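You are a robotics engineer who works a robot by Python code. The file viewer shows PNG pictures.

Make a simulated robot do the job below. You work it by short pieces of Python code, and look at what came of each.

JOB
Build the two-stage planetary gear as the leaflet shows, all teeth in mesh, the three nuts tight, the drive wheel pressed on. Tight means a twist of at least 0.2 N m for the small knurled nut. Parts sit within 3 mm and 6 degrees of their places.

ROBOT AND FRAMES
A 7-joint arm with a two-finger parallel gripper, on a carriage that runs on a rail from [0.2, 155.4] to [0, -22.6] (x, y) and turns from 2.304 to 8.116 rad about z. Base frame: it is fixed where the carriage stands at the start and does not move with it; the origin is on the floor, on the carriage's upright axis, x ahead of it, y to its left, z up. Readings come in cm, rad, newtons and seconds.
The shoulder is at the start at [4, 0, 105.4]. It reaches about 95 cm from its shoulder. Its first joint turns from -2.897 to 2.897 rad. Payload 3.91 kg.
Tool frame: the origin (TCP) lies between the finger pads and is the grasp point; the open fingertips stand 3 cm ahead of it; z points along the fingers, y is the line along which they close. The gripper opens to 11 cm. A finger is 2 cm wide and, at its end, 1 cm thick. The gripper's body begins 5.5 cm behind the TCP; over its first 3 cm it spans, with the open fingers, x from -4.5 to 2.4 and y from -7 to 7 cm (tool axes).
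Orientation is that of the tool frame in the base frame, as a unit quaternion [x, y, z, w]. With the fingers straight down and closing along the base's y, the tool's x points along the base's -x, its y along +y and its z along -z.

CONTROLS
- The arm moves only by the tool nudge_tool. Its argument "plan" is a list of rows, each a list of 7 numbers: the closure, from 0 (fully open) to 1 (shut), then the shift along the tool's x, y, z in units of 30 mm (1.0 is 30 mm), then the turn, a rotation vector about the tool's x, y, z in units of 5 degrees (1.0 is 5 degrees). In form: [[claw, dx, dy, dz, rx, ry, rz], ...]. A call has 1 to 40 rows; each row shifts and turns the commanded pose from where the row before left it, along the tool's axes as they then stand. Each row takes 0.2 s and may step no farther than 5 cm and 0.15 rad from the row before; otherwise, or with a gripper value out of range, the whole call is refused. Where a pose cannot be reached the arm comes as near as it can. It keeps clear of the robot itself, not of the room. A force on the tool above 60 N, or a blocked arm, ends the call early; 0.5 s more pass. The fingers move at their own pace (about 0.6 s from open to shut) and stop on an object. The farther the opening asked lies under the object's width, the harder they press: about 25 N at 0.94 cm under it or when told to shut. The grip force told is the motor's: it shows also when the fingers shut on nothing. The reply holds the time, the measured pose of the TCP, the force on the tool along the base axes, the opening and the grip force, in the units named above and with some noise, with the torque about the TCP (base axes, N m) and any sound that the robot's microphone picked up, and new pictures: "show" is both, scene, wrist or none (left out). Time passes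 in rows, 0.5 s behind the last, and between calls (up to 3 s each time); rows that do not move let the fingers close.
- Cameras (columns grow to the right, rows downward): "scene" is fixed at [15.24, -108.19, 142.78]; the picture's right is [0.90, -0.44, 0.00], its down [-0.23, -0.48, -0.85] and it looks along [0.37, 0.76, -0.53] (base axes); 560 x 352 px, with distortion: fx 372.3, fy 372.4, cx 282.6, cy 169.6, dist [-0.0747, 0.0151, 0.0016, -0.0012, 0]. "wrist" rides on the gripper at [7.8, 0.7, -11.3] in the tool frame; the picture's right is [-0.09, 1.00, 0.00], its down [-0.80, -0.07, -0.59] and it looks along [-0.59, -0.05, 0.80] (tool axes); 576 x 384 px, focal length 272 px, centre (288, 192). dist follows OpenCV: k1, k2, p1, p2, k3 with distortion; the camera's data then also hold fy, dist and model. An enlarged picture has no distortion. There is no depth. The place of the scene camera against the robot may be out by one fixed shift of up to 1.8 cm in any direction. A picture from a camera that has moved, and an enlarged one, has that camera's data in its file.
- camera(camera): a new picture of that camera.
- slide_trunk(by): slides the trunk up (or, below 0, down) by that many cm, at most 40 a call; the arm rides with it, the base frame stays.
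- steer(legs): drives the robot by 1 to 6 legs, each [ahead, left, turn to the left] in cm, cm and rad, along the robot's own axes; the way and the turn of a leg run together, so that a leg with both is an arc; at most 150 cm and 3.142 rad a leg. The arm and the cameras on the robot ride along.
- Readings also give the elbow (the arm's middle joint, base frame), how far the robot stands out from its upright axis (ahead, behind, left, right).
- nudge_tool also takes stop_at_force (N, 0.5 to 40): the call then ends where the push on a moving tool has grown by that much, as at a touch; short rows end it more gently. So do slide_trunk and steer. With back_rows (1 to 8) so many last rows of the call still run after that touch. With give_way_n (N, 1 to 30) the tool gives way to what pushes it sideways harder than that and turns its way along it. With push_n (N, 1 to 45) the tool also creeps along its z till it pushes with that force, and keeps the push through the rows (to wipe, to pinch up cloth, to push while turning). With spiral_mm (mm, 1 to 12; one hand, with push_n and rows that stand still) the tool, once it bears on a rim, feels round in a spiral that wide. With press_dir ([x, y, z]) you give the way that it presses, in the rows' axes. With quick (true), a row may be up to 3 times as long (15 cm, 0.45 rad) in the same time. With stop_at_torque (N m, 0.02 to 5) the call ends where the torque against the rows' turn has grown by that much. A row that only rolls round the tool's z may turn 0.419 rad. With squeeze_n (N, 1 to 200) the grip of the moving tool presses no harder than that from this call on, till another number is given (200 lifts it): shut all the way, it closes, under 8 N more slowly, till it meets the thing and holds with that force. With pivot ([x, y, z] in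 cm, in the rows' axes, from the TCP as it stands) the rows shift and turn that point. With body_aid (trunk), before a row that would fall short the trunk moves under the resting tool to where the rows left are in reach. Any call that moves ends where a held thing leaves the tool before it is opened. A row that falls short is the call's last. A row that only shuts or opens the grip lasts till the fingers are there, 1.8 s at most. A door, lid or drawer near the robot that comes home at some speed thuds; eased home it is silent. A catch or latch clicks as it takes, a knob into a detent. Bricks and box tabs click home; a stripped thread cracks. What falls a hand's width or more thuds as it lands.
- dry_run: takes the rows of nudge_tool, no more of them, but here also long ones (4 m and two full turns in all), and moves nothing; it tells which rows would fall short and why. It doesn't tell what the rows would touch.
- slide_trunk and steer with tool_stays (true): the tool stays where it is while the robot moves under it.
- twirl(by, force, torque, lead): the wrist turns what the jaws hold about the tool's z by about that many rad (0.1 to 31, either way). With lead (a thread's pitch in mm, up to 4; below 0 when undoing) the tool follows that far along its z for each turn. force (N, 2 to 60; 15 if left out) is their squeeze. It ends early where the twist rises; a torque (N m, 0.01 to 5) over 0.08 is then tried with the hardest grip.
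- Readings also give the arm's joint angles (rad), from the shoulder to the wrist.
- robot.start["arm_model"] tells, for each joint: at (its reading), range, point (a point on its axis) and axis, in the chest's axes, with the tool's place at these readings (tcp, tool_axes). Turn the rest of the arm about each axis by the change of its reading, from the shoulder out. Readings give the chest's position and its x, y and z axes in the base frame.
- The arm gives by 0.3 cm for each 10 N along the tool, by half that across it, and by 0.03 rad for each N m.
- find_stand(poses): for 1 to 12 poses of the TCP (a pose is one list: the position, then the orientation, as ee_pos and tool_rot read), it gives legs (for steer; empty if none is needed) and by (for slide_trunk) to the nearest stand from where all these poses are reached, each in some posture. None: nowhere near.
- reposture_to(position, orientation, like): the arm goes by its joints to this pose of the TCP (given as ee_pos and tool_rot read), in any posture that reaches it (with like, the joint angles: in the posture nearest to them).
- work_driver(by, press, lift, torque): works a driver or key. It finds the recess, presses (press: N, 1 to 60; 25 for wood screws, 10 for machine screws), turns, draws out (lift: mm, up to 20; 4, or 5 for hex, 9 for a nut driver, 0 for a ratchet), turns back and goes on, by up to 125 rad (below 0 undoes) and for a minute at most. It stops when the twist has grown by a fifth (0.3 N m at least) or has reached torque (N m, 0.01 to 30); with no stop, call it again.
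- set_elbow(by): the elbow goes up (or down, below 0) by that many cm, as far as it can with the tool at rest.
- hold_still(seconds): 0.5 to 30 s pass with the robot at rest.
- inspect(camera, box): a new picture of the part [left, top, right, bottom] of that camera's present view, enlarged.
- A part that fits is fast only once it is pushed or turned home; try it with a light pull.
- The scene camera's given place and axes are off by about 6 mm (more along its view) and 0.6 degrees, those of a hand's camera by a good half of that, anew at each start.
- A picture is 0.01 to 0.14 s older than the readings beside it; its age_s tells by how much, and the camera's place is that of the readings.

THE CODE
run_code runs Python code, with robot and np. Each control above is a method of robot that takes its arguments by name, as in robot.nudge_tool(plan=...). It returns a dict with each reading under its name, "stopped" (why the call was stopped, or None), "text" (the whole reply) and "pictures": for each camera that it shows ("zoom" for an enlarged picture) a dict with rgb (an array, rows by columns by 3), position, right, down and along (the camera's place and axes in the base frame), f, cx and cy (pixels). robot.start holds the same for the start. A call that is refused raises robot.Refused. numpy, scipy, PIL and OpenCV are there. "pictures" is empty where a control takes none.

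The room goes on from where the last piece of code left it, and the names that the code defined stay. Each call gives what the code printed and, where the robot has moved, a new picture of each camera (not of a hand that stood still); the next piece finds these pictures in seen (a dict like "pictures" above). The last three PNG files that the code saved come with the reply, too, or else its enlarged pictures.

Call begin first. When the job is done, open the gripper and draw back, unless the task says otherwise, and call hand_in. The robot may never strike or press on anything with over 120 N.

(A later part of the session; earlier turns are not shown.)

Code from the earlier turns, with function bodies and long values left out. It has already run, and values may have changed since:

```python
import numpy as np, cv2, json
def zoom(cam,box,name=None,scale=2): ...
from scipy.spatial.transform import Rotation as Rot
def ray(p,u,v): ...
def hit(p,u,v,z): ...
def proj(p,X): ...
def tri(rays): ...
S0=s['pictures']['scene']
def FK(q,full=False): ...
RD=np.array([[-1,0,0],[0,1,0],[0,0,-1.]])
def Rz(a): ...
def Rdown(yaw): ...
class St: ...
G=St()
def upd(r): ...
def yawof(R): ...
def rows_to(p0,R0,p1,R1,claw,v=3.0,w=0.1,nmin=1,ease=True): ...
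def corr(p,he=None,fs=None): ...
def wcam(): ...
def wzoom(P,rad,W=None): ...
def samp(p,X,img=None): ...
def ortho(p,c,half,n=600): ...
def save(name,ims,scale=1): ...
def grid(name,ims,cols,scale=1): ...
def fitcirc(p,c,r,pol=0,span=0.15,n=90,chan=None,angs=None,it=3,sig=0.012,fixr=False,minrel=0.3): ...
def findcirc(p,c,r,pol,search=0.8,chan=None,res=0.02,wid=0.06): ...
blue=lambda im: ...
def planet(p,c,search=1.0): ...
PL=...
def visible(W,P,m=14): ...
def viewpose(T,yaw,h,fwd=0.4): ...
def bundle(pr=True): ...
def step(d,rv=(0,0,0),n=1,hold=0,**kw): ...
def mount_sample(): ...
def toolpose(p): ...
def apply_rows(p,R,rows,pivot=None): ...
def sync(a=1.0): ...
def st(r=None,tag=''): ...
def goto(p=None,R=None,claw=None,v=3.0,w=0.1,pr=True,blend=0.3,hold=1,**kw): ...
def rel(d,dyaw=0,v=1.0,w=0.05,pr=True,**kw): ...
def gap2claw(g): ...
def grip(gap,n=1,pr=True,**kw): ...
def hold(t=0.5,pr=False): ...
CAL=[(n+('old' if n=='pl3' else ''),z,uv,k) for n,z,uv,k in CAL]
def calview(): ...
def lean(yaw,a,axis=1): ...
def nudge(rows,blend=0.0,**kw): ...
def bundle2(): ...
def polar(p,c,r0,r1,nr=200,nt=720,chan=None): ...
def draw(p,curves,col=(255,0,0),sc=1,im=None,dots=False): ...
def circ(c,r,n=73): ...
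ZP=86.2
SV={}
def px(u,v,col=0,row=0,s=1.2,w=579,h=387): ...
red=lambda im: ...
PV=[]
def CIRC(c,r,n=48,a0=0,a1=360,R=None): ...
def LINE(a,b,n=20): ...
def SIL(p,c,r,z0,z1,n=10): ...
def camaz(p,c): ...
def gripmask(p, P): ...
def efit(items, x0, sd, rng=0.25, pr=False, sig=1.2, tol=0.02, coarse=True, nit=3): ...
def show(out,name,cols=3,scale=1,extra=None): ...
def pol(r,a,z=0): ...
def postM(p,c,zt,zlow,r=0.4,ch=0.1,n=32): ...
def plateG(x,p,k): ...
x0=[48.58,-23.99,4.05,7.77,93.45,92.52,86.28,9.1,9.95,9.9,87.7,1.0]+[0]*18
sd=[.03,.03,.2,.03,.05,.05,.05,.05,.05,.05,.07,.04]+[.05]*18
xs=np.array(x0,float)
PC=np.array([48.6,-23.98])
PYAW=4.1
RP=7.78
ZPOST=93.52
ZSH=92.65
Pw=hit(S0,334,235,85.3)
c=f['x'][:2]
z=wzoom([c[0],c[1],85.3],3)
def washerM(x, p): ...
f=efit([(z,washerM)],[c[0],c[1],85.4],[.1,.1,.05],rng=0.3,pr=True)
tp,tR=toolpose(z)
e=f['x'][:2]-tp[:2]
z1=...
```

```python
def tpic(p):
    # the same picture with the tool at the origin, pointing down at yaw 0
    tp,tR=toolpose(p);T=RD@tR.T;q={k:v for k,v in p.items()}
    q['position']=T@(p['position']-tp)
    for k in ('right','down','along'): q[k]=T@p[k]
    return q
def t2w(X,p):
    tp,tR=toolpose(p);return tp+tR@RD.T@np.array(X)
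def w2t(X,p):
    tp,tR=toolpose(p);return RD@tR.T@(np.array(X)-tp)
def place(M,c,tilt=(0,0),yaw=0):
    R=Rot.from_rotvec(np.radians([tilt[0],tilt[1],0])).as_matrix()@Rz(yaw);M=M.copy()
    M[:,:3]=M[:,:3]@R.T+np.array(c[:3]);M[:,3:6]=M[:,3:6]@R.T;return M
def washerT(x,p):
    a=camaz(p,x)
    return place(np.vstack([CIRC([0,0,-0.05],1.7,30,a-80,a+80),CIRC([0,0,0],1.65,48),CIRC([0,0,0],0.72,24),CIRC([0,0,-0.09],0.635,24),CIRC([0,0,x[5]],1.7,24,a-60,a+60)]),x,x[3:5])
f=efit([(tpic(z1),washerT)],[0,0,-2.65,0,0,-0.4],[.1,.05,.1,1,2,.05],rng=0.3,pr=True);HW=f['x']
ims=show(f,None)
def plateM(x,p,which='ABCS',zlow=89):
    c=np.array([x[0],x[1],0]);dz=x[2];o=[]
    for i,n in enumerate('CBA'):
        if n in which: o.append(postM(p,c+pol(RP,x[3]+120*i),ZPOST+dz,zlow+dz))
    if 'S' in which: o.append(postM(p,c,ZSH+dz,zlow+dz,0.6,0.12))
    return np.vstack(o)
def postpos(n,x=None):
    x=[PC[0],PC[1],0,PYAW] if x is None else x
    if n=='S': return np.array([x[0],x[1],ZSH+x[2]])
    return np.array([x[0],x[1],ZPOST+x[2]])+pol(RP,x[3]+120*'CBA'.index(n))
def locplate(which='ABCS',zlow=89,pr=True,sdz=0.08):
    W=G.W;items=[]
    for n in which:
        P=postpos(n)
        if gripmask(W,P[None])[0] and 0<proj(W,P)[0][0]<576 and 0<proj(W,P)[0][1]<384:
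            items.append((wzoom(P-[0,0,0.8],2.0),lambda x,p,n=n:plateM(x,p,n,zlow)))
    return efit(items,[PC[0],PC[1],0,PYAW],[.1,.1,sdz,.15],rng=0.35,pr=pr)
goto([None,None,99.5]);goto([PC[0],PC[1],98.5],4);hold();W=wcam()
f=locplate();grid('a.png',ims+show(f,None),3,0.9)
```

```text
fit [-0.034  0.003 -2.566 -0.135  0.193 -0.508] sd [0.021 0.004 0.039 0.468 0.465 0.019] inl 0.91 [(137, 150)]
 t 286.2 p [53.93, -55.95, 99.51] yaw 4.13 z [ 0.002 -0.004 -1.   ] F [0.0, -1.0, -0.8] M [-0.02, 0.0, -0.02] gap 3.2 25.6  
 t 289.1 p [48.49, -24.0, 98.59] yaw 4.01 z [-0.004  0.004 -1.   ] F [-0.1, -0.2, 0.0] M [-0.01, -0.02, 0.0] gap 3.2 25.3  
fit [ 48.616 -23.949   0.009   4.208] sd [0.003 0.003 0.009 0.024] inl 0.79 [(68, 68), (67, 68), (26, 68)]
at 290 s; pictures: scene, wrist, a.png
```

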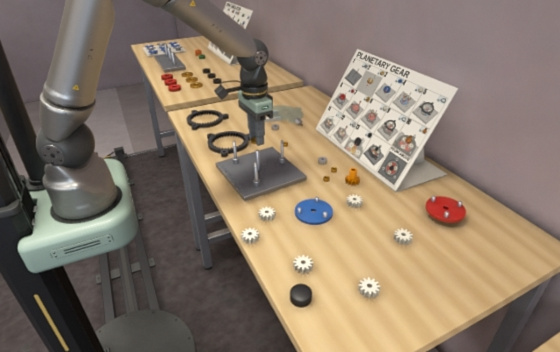

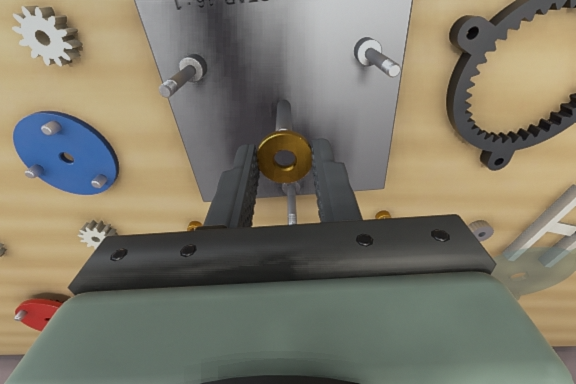

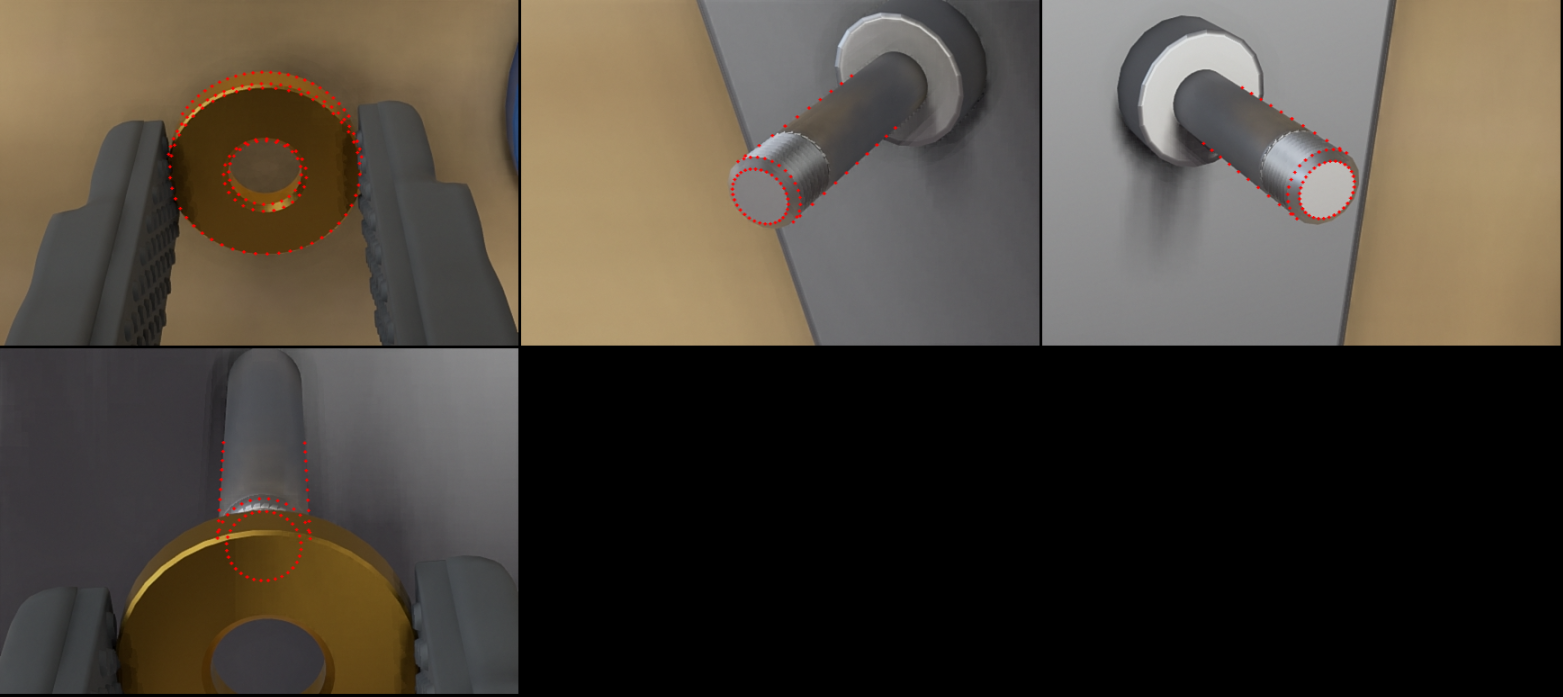

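```python
def servo(errfn,tol=0.04,tolyaw=0.25,nmax=6,gain=0.9):
    for i in range(nmax):
        hold();wcam();e,ey=errfn();print('  err',np.round(e,3),'yaw %.2f'%ey)
        if np.linalg.norm(e)>0.8 or abs(ey)>12: print('  too large');return False
        if np.linalg.norm(e[:2])<tol and abs(ey)<tolyaw: return True
        if i<nmax-1: rel([e[0]*gain,e[1]*gain,0],ey*gain,pr=False)
    return np.linalg.norm(e[:2])<2*tol and abs(ey)<2*tolyaw
def err_shaft(H,which='ABC',tgt='S',zlow=89):
    f=locplate(which,zlow,pr=False);G.pf=f
    if f['inl']<0.5: print('poor plate fit',f['inl'],f['per'])
    h=t2w(H,G.W);T=postpos(tgt,f['x']);print('  gap z %.2f'%(h[2]-T[2]),'plate',f['x'],'inl %.2f'%f['inl'],end='')
    return T[:2]-h[:2],0
def down(dz,F=5,v=0.15,pr=True,**kw):
    r=goto(G.cp-[0,0,dz],v=v,blend=0,pr=False,stop_at_force=F,hold=0,**kw);s_=r['stopped'];r=hold(0.6)
    if pr: print('down: z %.2f (aim %.2f)'%(G.p[2],G.cp[2]),'xy',G.p[:2],'F',r['mean force'],'M',r['moment'],'gap',r['finger_gap'],'STOP '+s_[:45] if s_ else '')
    return s_
H=np.array([HW[0],HW[1],HW[2]-0.55])
goto([None,None,ZSH+0.35-H[2]],v=1,blend=0)
ok=servo(lambda:err_shaft(H))
if ok:
    down(1.2,4,0.1)
    W=wcam();save('a.png',wzoom(G.p-[0,0,2.6],3),1.5)
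```

```text
t 291.0 p [48.7, -24.1, 96.05] yaw 4.01 z [-0.002  0.006 -1.   ] F [-0.8, -0.5, -0.8] M [-0.01, 0.01, 0.01] gap 3.2 25.1  
  gap z 0.32 plate [ 48.588 -24.058   0.007   4.214] inl 0.94  err [-0.05   0.035] yaw 0.00
  gap z 0.32 plate [ 48.539 -24.004   0.082   4.105] inl 0.99  err [ 0.036 -0.007] yaw 0.00
down: z 95.04 (aim 94.92) xy [ 48.64 -23.95] F [0.02, 0.02, -0.53] M [0.0, 0.0, -0.01] gap 3.2
at 296 s; pictures: scene, wrist, a.png
```

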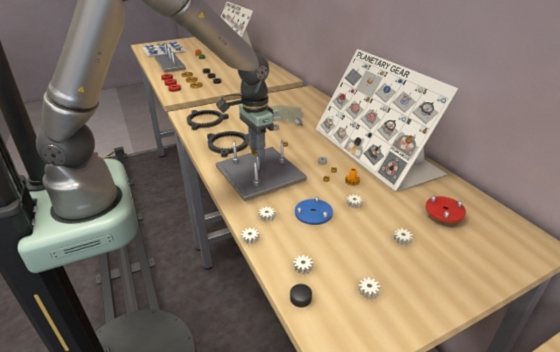

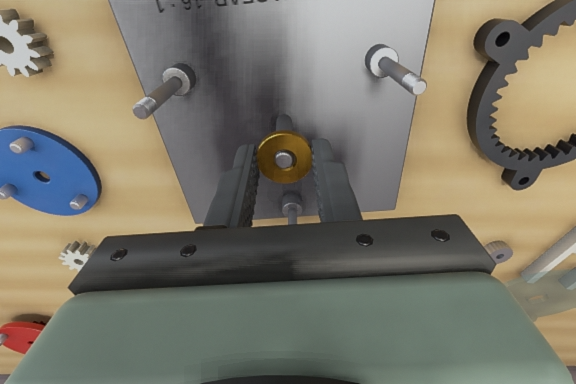

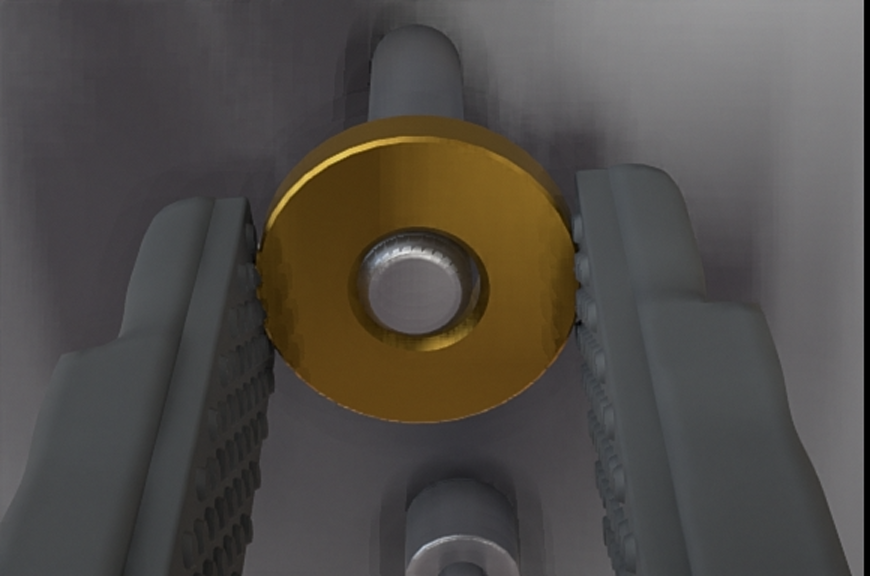

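```python
s_=down(G.cp[2]-89.8,7,0.3)
if not s_: down(1.0,4,0.08)
W=wcam();save('a.png',wzoom(G.p-[0,0,2.6],3),1.5)
```

```text
down: z 89.82 (aim 89.80) xy [ 48.57 -23.89] F [-0.21, -0.13, -0.07] M [-0.02, 0.01, 0.01] gap 3.2 
down: z 89.67 (aim 89.67) xy [ 48.57 -23.98] F [-1.06, -2.5, 0.52] M [-0.06, 0.0, -0.01] gap 3.2 STOP stopped in row 7: the force on the tool chang
at 304 s; pictures: scene, wrist, a.png
```

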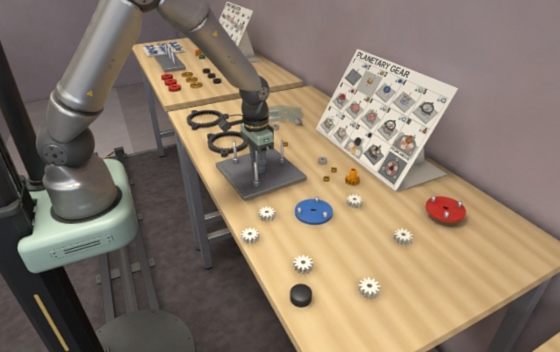

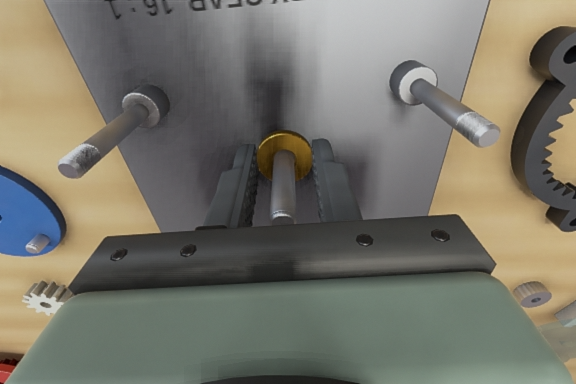

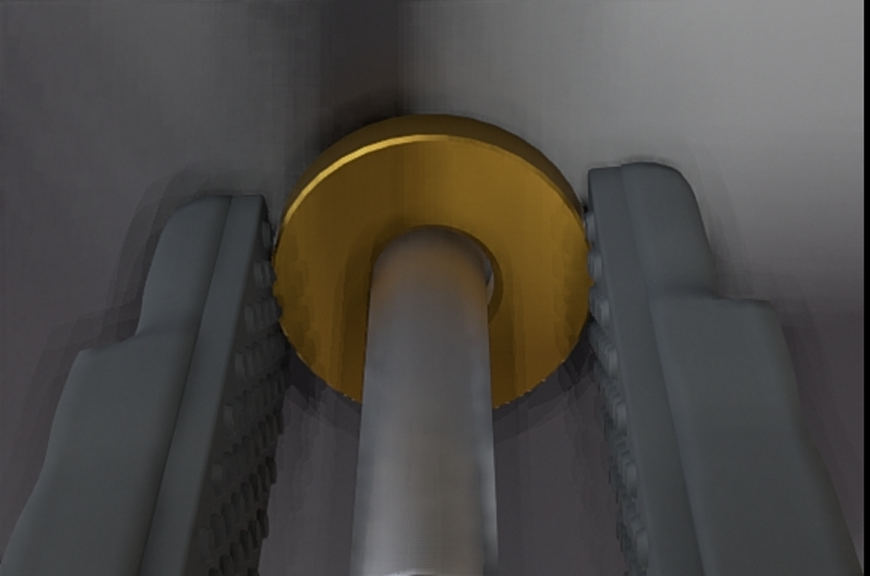

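```python
def seat(F=3,dmax=1.0,dz=0.08,relax=True,pr=True):
    z0=G.cp[2];o=[]
    while z0-G.cp[2]<dmax:
        f=np.array(G.last.get('mean force',[0,0,0]),float)
        lat=np.clip(f[:2]*0.008,-0.04,0.04)*(np.abs(f[:2])>1.5) if relax else np.zeros(2)
        r=nudge(rows_to(G.cp,G.cR,G.cp+np.r_[lat,-dz],G.cR,G.claw)+[[G.claw,0,0,0,0,0,0]]*4)
        f=r.get('mean force',r['ft_force']);o.append((float(G.p[2]),f))
        if f[2]>F: break
    if pr: print('seat',o)
    return f[2]>F
seat(3,0.8)
grip(4.4);goto([None,None,99],v=1.5,blend=0);hold()
W=wcam();save('a.png',wzoom([*PC,88],5),1.5)
```

```text
seat [(89.67, [-1.11, -2.47, 0.81]), (89.67, [0.62, -3.68, 2.73]), (89.67, [-0.74, -0.58, 5.67])]
 t 309.0 p [48.54, -24.04, 89.57] yaw 4.13 z [ 0.002  0.004 -1.   ] F [0.35, 0.22, -0.09] M [0.0, -0.01, 0.03] gap 4.39 0.1  
 t 311.1 p [48.56, -24.1, 98.94] yaw 4.13 z [ 0.002  0.004 -1.   ] F [-0.6, 0.1, -0.2] M [-0.02, -0.03, 0.0] gap 4.39 0.1
at 312 s; pictures: scene, wrist, a.png
```

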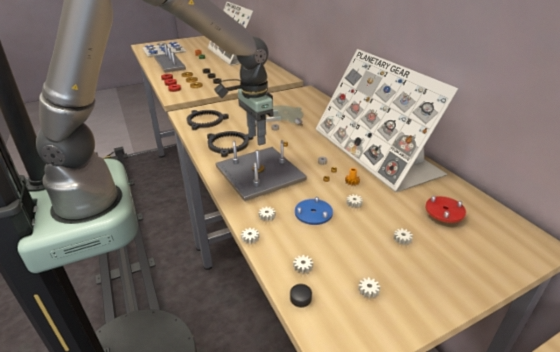

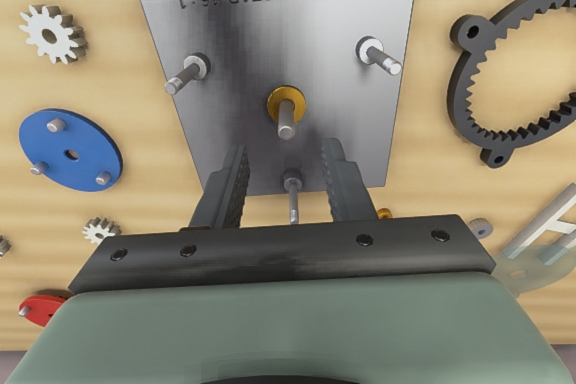

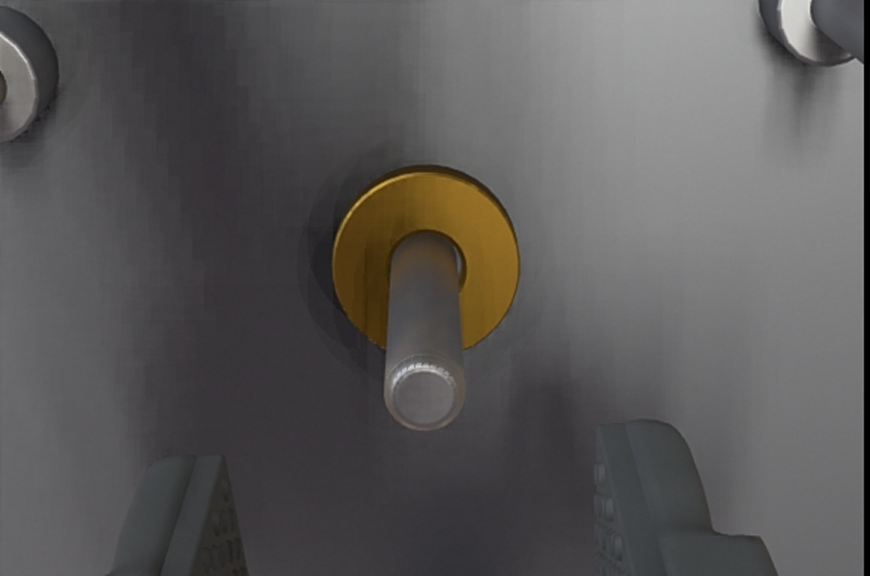

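```python
pf=locplate('ABCS',89.5)
z=wzoom([*PC,87],2.5)
f=efit([(z,washerT)],[pf['x'][0],pf['x'][1],86.95,0,0,-0.5],[.02,.02,.15,.1,.1,.05],rng=0.3,pr=True)
Pb=np.array([53.85,-46.3,85.8])
goto([Pb[0],Pb[1],99],4,claw=0,pr=False);goto([None,None,94]);hold();W=wcam();z=wzoom(Pb,5.5)
def carrierG(x,p):
    # x,y,ztop,yaw,R,thick,pinR,pinh
    c=np.array(x[:3]);a=camaz(p,c);o=[CIRC(c,x[4],72),CIRC(c-[0,0,x[5]],x[4],30,a-60,a+60),CIRC(c,x[8],24)]
    for i in range(3):
        q=c+pol(x[6],x[3]+120*i);o+=[postM(p,q,c[2]+x[7],c[2]+0.1,0.5,0.12,24),CIRC(q,0.5,8,camaz(p,q)-70,camaz(p,q)+70)]
    return np.vstack(o)
save('b.png',ortho(z,Pb,5.5,550))
f=efit([(z,carrierG)],[Pb[0],Pb[1],85.8,50,4.65,0.8,3.6,1.2,0.7],[.15,.15,.05,3,.05,.1,.03,.1,.03],rng=0.5,pr=True,nit=4)
grid('a.png',show(f,None),1,1.8)
```

```text
fit [ 48.617 -24.099   0.01    4.185] sd [0.003 0.003 0.008 0.023] inl 0.90 [(67, 68), (67, 68), (50, 68)]
fit [ 48.625 -24.054  87.045  -0.      0.003  -0.5  ] sd [0.012 0.003 0.041 0.099 0.099 0.022] inl 0.79 [(119, 150)]
 t 315.3 p [53.88, -46.33, 93.96] yaw 4.01 z [ 0.002  0.004 -1.   ] F [-0.9, -0.2, 0.4] M [-0.01, 0.0, -0.04] gap 11.02 0.1  
fit [ 53.789 -46.298  85.755  47.784   4.62    0.882   3.571   1.145   0.727] sd [0.017 0.002 0.042 0.05  0.011 0.049 0.008 0.016 0.005] inl 0.75 [(237, 318)]
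at 316 s; pictures: scene, wrist, b.png, a.png
```

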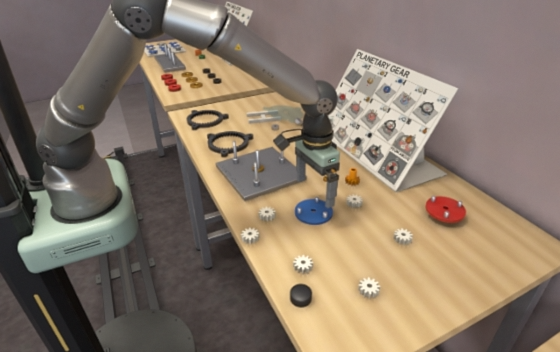

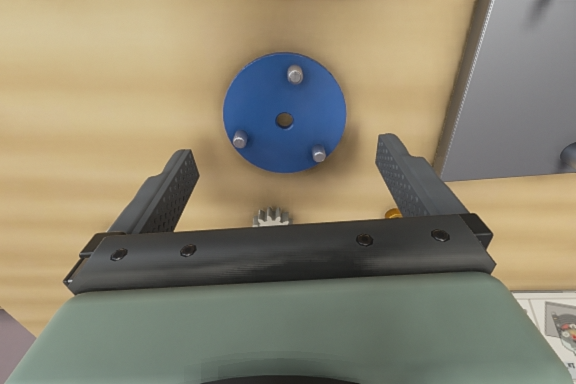

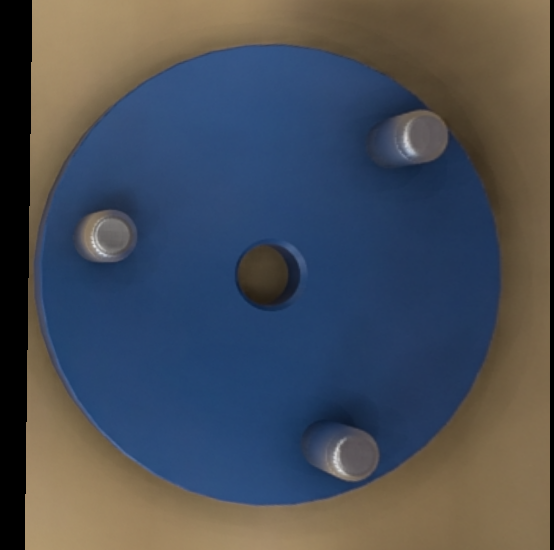

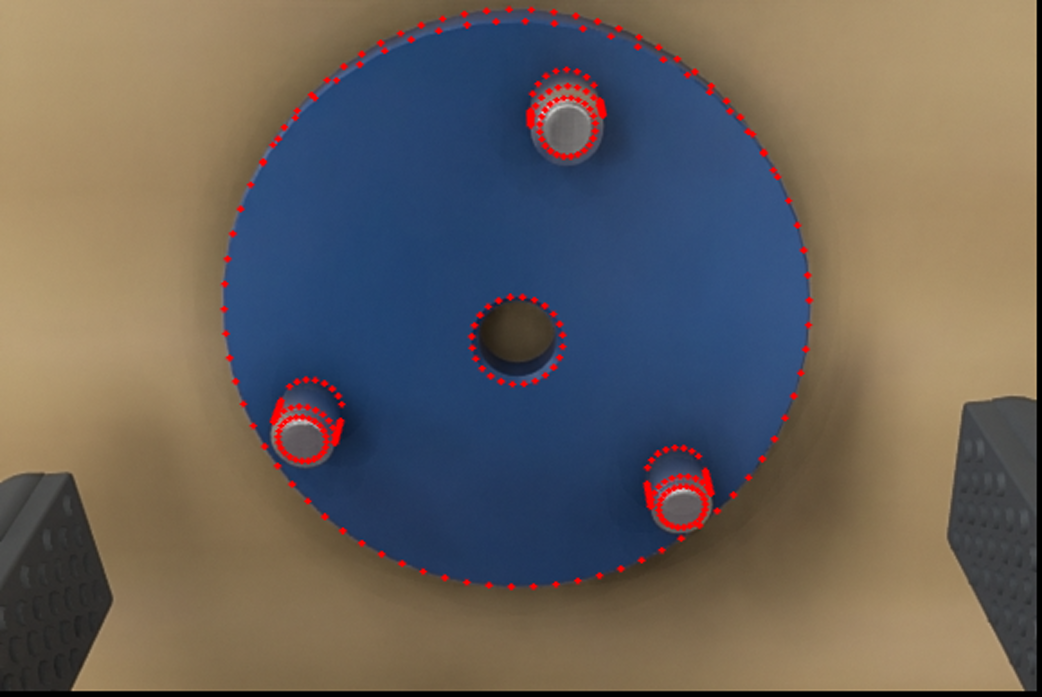

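```python
ZPL=86.5
def carrierM(x,p,R=4.655,th=0.85,ph=1.15):
    # x,y,ztop,yaw[,tiltx,tilty]
    a=camaz(p,x)-x[3];o=[CIRC([0,0,0],R,72),CIRC([0,0,-th],R,24,a-60,a+60),CIRC([0,0,0],0.73,24)]
    M=place(np.vstack(o),x,x[4:6] if len(x)>4 else (0,0),x[3]);o=[M]
    for i in range(3):
        q=place(np.r_[pol(3.6,120*i),1,0,0][None],x,x[4:6] if len(x)>4 else (0,0),x[3])[0,:3]
        o+=[SIL(p,q,0.5,q[2]+0.05,q[2]+0.95,6),CIRC(q,0.5,12,camaz(p,q)-75,camaz(p,q)+75)]
    return np.vstack(o)
goto([53.8,-46.3,90.0],-12.2,v=1.5);hold();W=wcam();z=wzoom(Pb,5.5)
f=efit([(z,carrierM)],[53.8,-46.3,85.8,47.8],[.15,.15,.08,1],rng=0.4,pr=True)
zp=wzoom(f['x'][:3]+pol(3.6,f['x'][3]+120,0.7),1.2);zp2=wzoom(f['x'][:3]+pol(3.6,f['x'][3]-120,0.7),1.2)
ims=show(f,None)+[zp,zp2]
tp,tR=toolpose(z);e=f['x'][:2]-tp[:2];print('off',e)
if f['inl']>0.5 and np.linalg.norm(e)<0.5:
    goto([G.cp[0]+e[0],G.cp[1]+e[1],88.05],v=0.3,blend=0,stop_at_force=4)
    grip(8.0);hold(0.5,True)
    rel([0,0,3]);hold();W=wcam();z1=wzoom(G.p-[0,0,2.3],5.5)
    f=efit([(tpic(z1),carrierM)],[0,0,-2.25,60,0,0],[.1,.05,.1,1,.5,1],rng=0.3,pr=True);HB=f['x']
    ims+=show(f,None)
grid('a.png',ims,2,1.2)
```

```text
t 317.2 p [53.89, -46.28, 90.02] yaw -12.05 z [-0.002 -0.002 -1.   ] F [-0.4, 0.3, 0.0] M [-0.01, -0.03, 0.0] gap 11.02 0.0  
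fit [ 53.801 -46.247  85.625  47.814] sd [0.005 0.003 0.01  0.066] inl 0.79 [(152, 192)]
off [-0.143  0.078]
 t 319.9 p [53.94, -46.21, 88.02] yaw -11.93 z [-0.002  0.    -1.   ] F [0.0, -0.5, -0.6] M [0.02, 0.02, 0.0] gap 11.02 0.1  
 t 320.4 p [53.94, -46.23, 88.02] yaw -12.40 z [-0.002  0.    -1.   ] F [-0.12, -0.12, -0.21] M [0.07, 0.03, -0.01] gap 9.32 25.0  
 t 320.9 p [53.94, -46.22, 88.02] yaw -12.40 z [-0.002  0.    -1.   ] F [0.17, -0.3, -0.17] M [0.04, -0.03, 0.01] gap 9.32 24.5  
 t 322.6 p [53.69, -46.27, 90.98] yaw -12.40 z [-0.002  0.    -1.   ] F [0.2, -0.6, -1.1] M [0.0, 0.02, 0.0] gap 9.32 25.1  
fit [-0.011  0.001 -2.363 60.149  0.075  0.388] sd [0.006 0.003 0.014 0.067 0.147 0.171] inl 0.77 [(147, 192)]
at 323 s; pictures: scene, wrist, a.png
```

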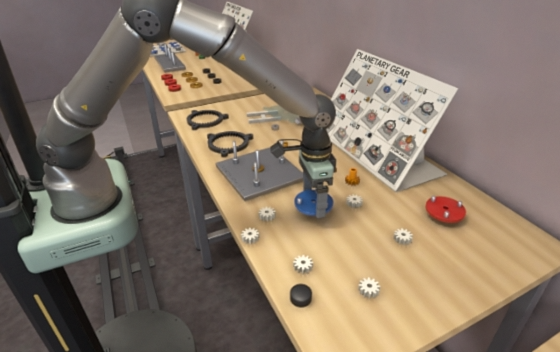

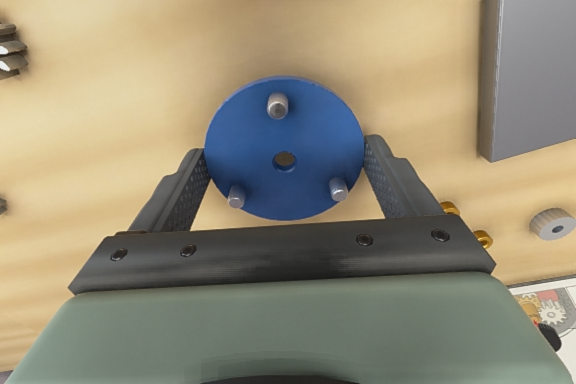

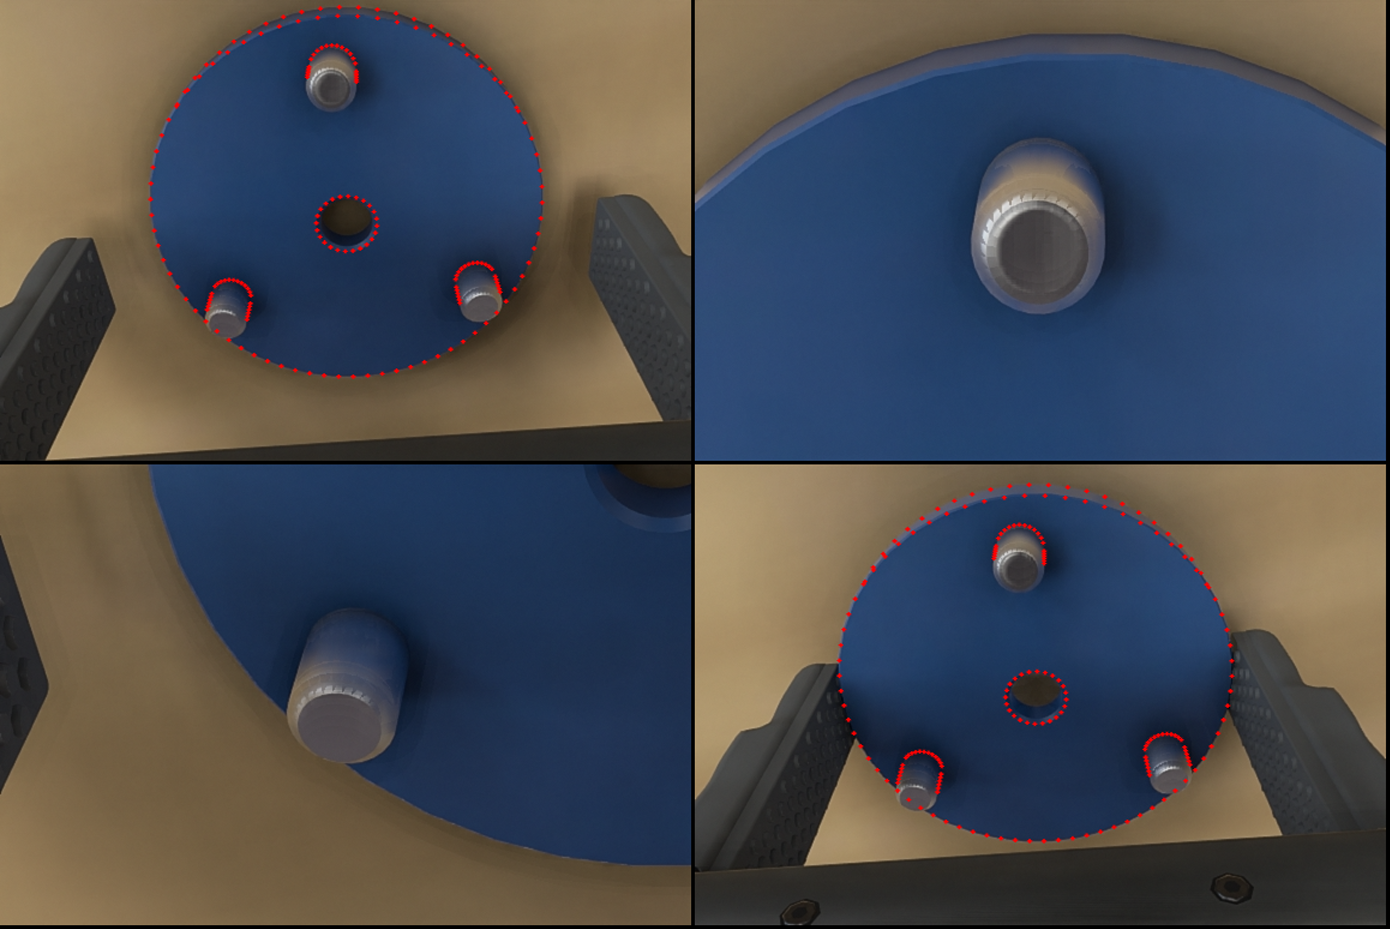

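```python
H=np.array([-0.055,0.0,-2.28-0.82])
goto([None,None,100]);goto([PC[0],PC[1],99],4.0);goto([None,None,ZSH+0.35-H[2]],v=1)
ok=servo(lambda:err_shaft(H,'AB',zlow=90))
ims=show(G.pf,None)
if ok:
    down(1.3,5,0.1)
    W=wcam();ims.append(wzoom(G.p-[0,0,2.3],3))
grid('a.png',ims,3,0.9)
```

```text
t 324.6 p [53.74, -46.26, 99.96] yaw -12.40 z [-0.002  0.    -1.   ] F [0.7, 0.7, -1.7] M [0.05, 0.01, 0.0] gap 9.32 25.2  
 t 327.1 p [48.52, -24.02, 98.91] yaw 4.01 z [ 0.002  0.    -1.   ] F [-0.2, 0.5, -0.8] M [0.01, -0.04, -0.01] gap 9.32 24.7  
 t 328.5 p [48.49, -23.85, 96.07] yaw 4.01 z [ 0.002 -0.002 -1.   ] F [-0.5, -0.4, -1.4] M [0.02, -0.02, 0.0] gap 9.32 25.6  
  gap z 0.28 plate [ 48.582 -24.093   0.122   4.133] inl 0.98  err [ 0.002 -0.008] yaw 0.00
down: z 94.88 (aim 94.79) xy [ 48.57 -24.  ] F [-0.1, 0.12, -1.09] M [0.01, -0.02, -0.01] gap 9.32
at 333 s; pictures: scene, wrist, a.png
```

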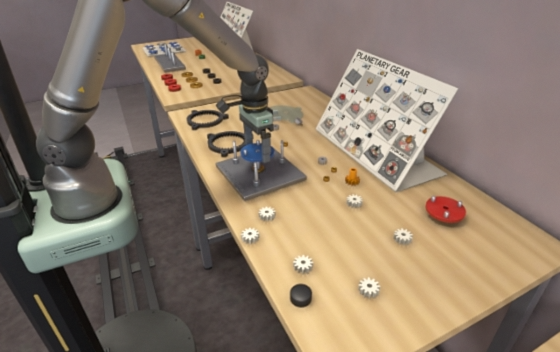

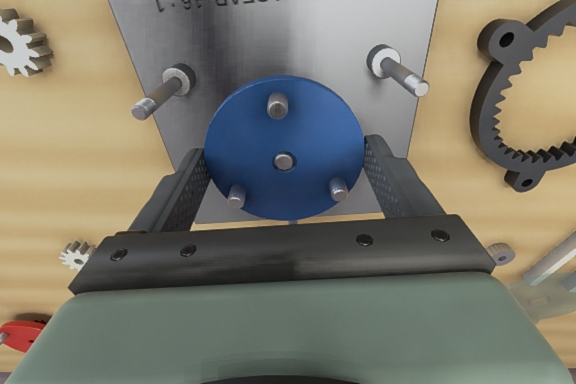

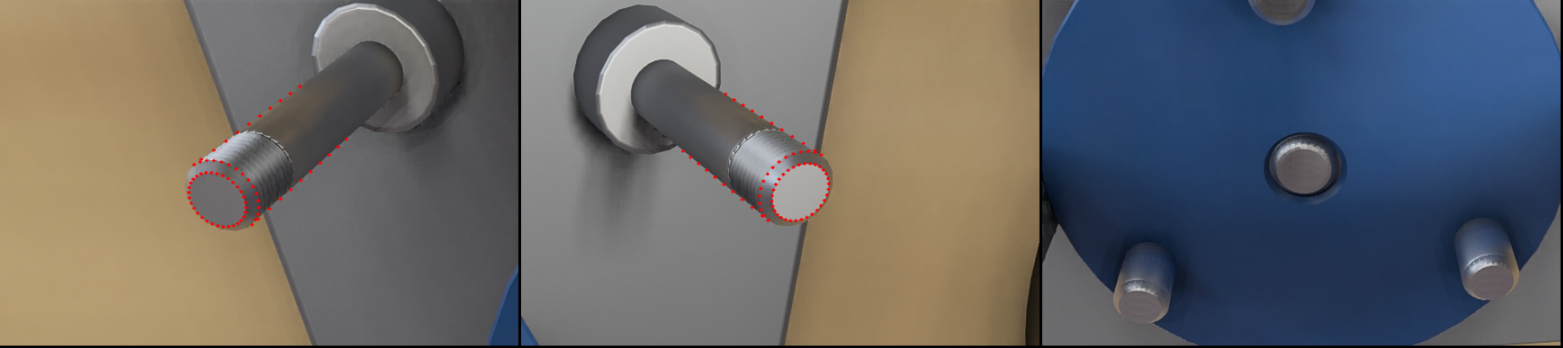

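```python
s_=down(G.cp[2]-90.4,8,0.3)
if G.cp[2]<90.6 and seat(2.5,0.8):
    grip(10.4);goto([None,None,98],v=1.5,blend=0);hold()
    W=wcam();pf=locplate('ABS',90);z=wzoom([*PC,88],5.5)
    f=efit([(z,carrierM)],[pf['x'][0],pf['x'][1],87.8,64.1],[.05,.05,.15,1],rng=0.4,pr=True)
    grid('a.png',show(f,None),1,1.5)
```

```text
down: z 90.35 (aim 90.40) xy [ 48.65 -24.09] F [-0.25, 0.12, -1.37] M [-0.02, 0.01, -0.02] gap 9.32 
seat [(90.35, [0.06, 0.02, -1.78]), (90.25, [-2.49, 0.47, -0.68]), (90.25, [-2.53, 0.31, -0.81]), (90.2, [-0.39, 0.17, 1.33]), (90.2, [-0.1, -0.1, 2.56])]
 t 343.6 p [48.52, -24.04, 90.2] yaw 4.13 z [ 0.002  0.    -1.   ] F [0.27, -0.24, -0.14] M [-0.02, 0.02, 0.0] gap 10.36 0.0  
 t 345.6 p [48.57, -23.97, 98.09] yaw 4.13 z [ 0.002  0.    -1.   ] F [0.2, 1.1, 0.6] M [0.01, 0.01, 0.02] gap 10.36 0.1  
fit [ 48.622 -23.999  -0.034   4.114] sd [0.003 0.003 0.008 0.024] inl 0.92 [(67, 68), (68, 68), (53, 68)]
fit [ 48.647 -24.001  87.847  64.201] sd [0.005 0.003 0.014 0.072] inl 0.76 [(146, 192)]
at 346 s; pictures: scene, wrist, a.png
```

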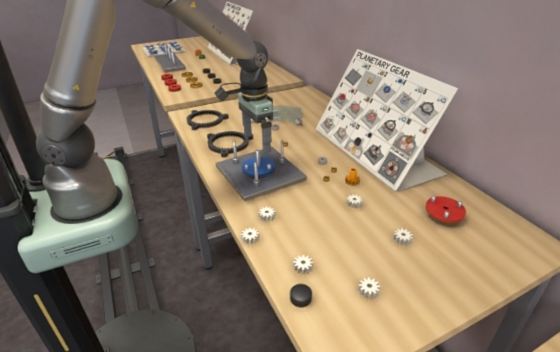

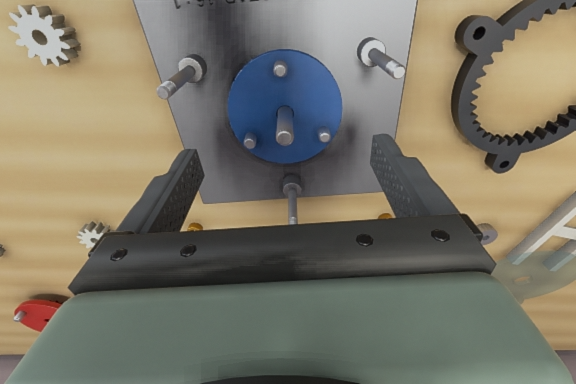

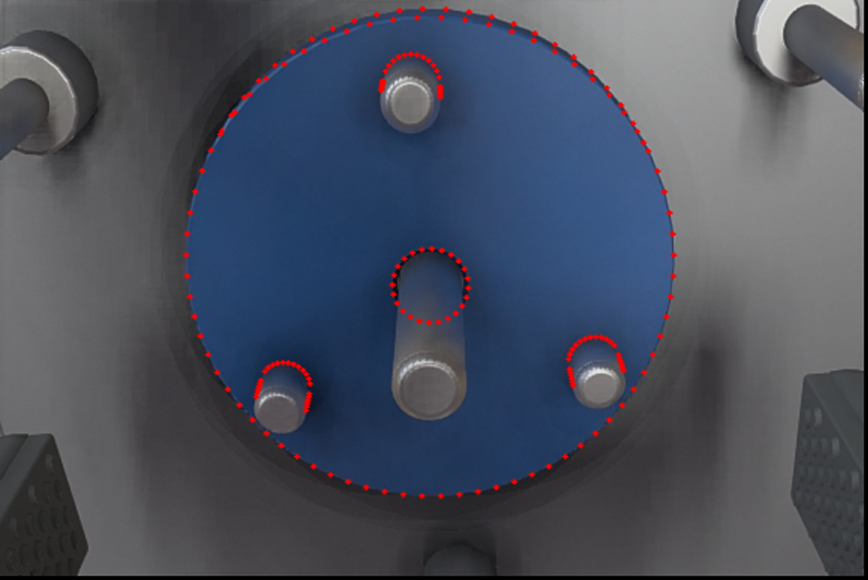

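```python
z=SV['ring1'][1]
def pxs(u,v,col,row): return px(u,v,col,row,1.2)
RG={}
for nm,cl,col,row in [('ring1',[(884,143),(1260,99),(1093,391)],1,0),('ring2',[(228,538),(601,600),(360,845)],0,1)]:
    z=SV[nm][1]
    for zt in (86.2,86.4):
        P=np.array([hit(z,*pxs(u,v,col,row),zt) for u,v in cl]);c=P.mean(0)
        print(nm,zt,c,np.linalg.norm(P-c,axis=1),np.degrees(np.arctan2(*(P-c)[:,1::-1].T)))
    RG[nm]=(c,np.degrees(np.arctan2(*(P-c)[2,1::-1])))
goto([47,-12,101],0,claw=0,pr=False)
goto([RG['ring1'][0][0]+1.5,RG['ring1'][0][1],97],0);hold();W=wcam();z=wzoom(RG['ring1'][0],10.5)
def ringG(x,p):
    c=np.array(x[:3]);o=[]
    for i in range(3):
        a=x[3]+120*i;q=c+pol(x[4],a)
        o+=[CIRC(q,x[5],24),CIRC(q,x[6],16,a-85,a+85),CIRC(c,x[7],30,a+14,a+106)]
    return np.vstack(o)
c,a=RG['ring1']
f=efit([(z,ringG)],[c[0],c[1],86.3,a,7.78,0.44,1.1,6.6],[.1,.1,.01,.5,.05,.03,.1,.15],rng=0.4,pr=True,nit=4)
ims=show(f,None);x=f['x']
z2=wzoom(x[:3]+pol(6,x[3]+120),3);z3=wzoom(x[:3]+pol(6,x[3]),3)
grid('a.png',ims+[z2,z3],2,1.2)
po=polar(z,x[:3],4.8,6.8,200,1440);save('b.png',np.clip(po[::-1]*1.5,0,255).astype(np.uint8))
```

```text
ring1 86.2 [46.964 -2.495 86.2  ] [7.817 7.804 7.841] [-118.246  122.005    1.961]
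ring1 86.4 [46.879 -2.501 86.4  ] [7.764 7.752 7.787] [-118.246  122.005    1.961]
ring2 86.2 [45.093 19.272 86.2  ] [7.784 7.799 7.834] [-133.991  106.373  -13.903]
ring2 86.4 [45.013 19.261 86.4  ] [7.731 7.746 7.781] [-133.991  106.373  -13.903]
 t 349.8 p [48.37, -2.39, 97.12] yaw -0.11 z [ 0.002 -0.004 -1.   ] F [-0.3, -0.3, 0.1] M [0.04, 0.03, 0.0] gap 10.99 0.0  
fit [46.838 -2.506 86.3    1.946  7.762  0.436  1.079  6.659] sd [0.004 0.002 0.01  0.025 0.005 0.003 0.005 0.004] inl 0.92 [(179, 194)]
at 350 s; pictures: scene, wrist, a.png, b.png
```

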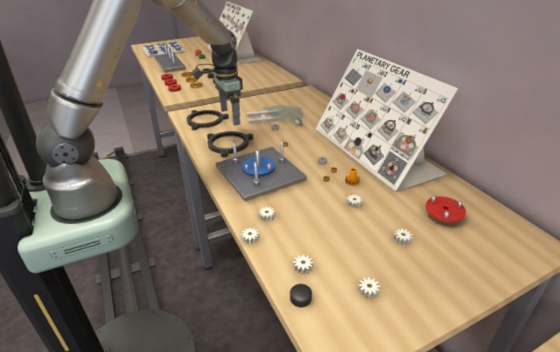

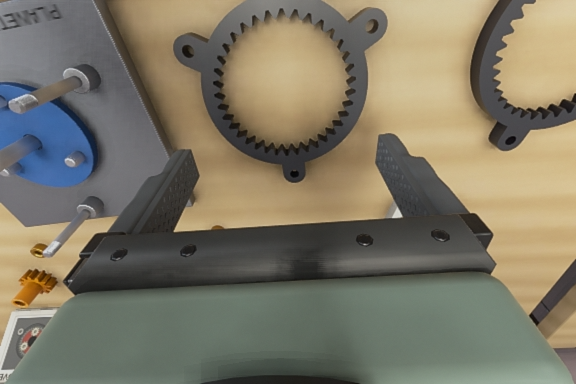

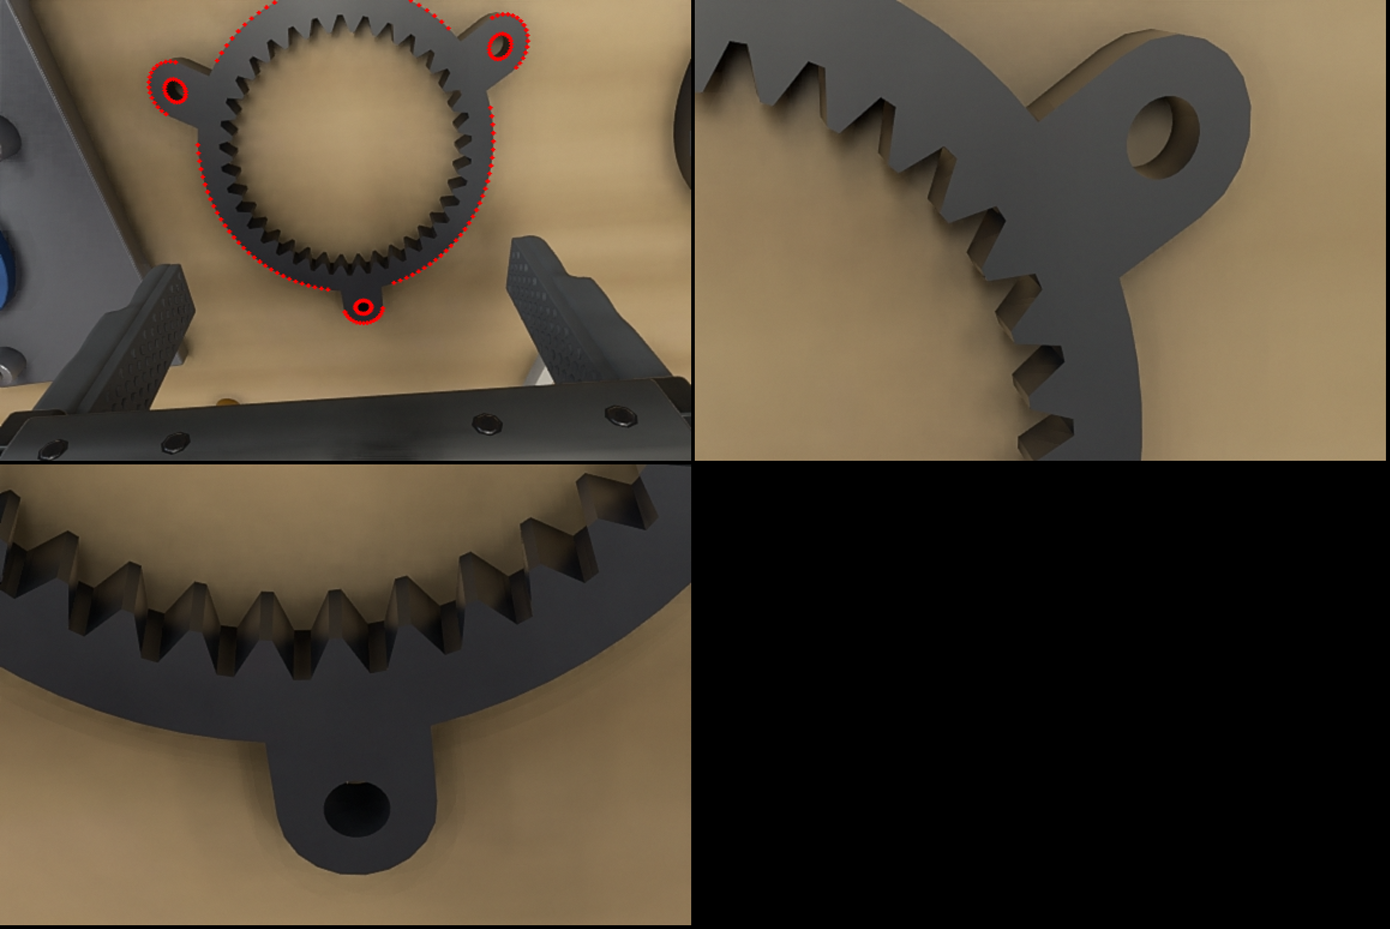

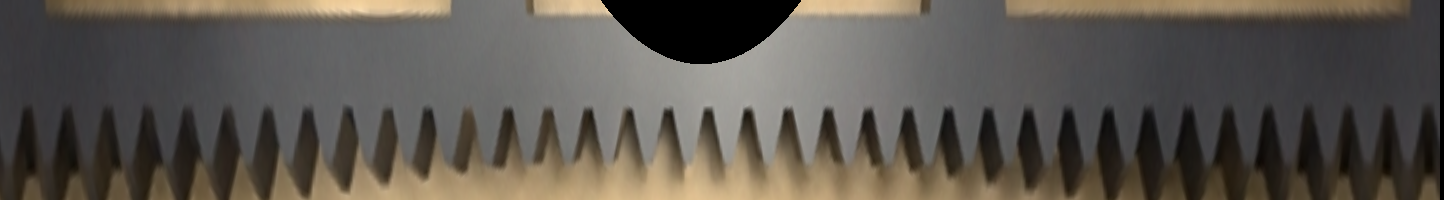

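```python
def POLY(pts,n=2):
    return np.vstack([LINE(pts[i],pts[i+1],n) for i in range(len(pts)-1)])
def ringteeth(rt,rr,at,ar,ph,n=3):
    o=[]
    for k in range(36):
        a=ph+10*k
        o+=[LINE(pol(rr,a-ar),pol(rt,a-at),n),LINE(pol(rt,a-at),pol(rt,a+at),1),LINE(pol(rt,a+at),pol(rr,a+ar),n),LINE(pol(rr,a+ar),pol(rr,a+10-ar),1)]
    return np.vstack(o)
def ringG2(x,p):
    return np.vstack([ringG(x,p),place(ringteeth(*x[8:13]),x,(0,0),x[3])])
f=efit([(z,ringG2),(z2,ringG2),(z3,ringG2)],list(x)+[5.15,5.73,0.9,4.0,0],[.01,.01,.001,.05,.01,.01,.01,.01,.05,.03,.3,.3,.2],rng=0.12,pr=True,nit=4)
ims=show(f,None)[1:];RX=f['x']
# planet profile
c=[c for c in CAL if c[0]=='pl2' and c[3]==2][0];zp=corr(c[1]);fp=planet(zp,PL['pl2'],0.5)
RS=np.array([1.435,1.6,1.7,1.8,1.92,2.045])
def planetteeth(hw,RS=RS):
    o=[]
    for k in range(12):
        a=30*k;pts=[pol(r,a-h) for r,h in zip(RS,hw)]+[pol(r,a+h) for r,h in zip(RS[::-1],hw[::-1])]+[pol(RS[0],a+30-hw[0])]
        o.append(POLY(pts,1))
    return np.vstack(o)
def gearphase(p,c,n=12,r0=1.55,r1=1.95,chan=blue):
    po=chan(polar(p,c,r0,r1,20,720)).mean(0);th=np.arange(720)*2*np.pi/720
    F=(po*np.exp(1j*n*th)).sum();return np.degrees(np.angle(F))/n
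ph=gearphase(zp,fp['c']);print(ph,fp['r'])
def plG(x,p):
    rs=RS.copy();rs[0]=x[9];rs[-1]=x[10]
    return np.vstack([place(planetteeth(x[3:9],rs),[x[0],x[1],ZP],(0,0),x[2]),CIRC([x[0],x[1],ZP],x[11],36)])
f=efit([(zp,plG)],[*fp['c'][:2],ph,8,8,7.8,7,4.7,1.8,1.435,2.045,0.535],[.01,.01,1,.3,.3,.3,.3,.3,.3,.02,.02,.01],rng=0.08,pr=True,nit=4)
PX=f['x'];grid('a.png',ims+show(f,None),2,1.2)
```

```text
fit [46.84  -2.505 86.3    1.951  7.763  0.441  1.082  6.661  5.164  5.711  1.002  3.974 -0.017] sd [0.001 0.001 0.001 0.019 0.003 0.002 0.003 0.002 0.004 0.003 0.047 0.035 0.025] inl 0.93 [(435, 482), (112, 112), (133, 135)]
10.863837019611905 0.5345088598469677
fit [ 43.146 -42.366  10.843   8.02    8.053   7.563   6.516   4.482   1.788   1.442   2.044   0.533] sd [0.002 0.002 0.077 0.251 0.213 0.211 0.215 0.219 0.243 0.006 0.006 0.004] inl 0.99 [(178, 180)]
at 350 s; pictures: a.png
```

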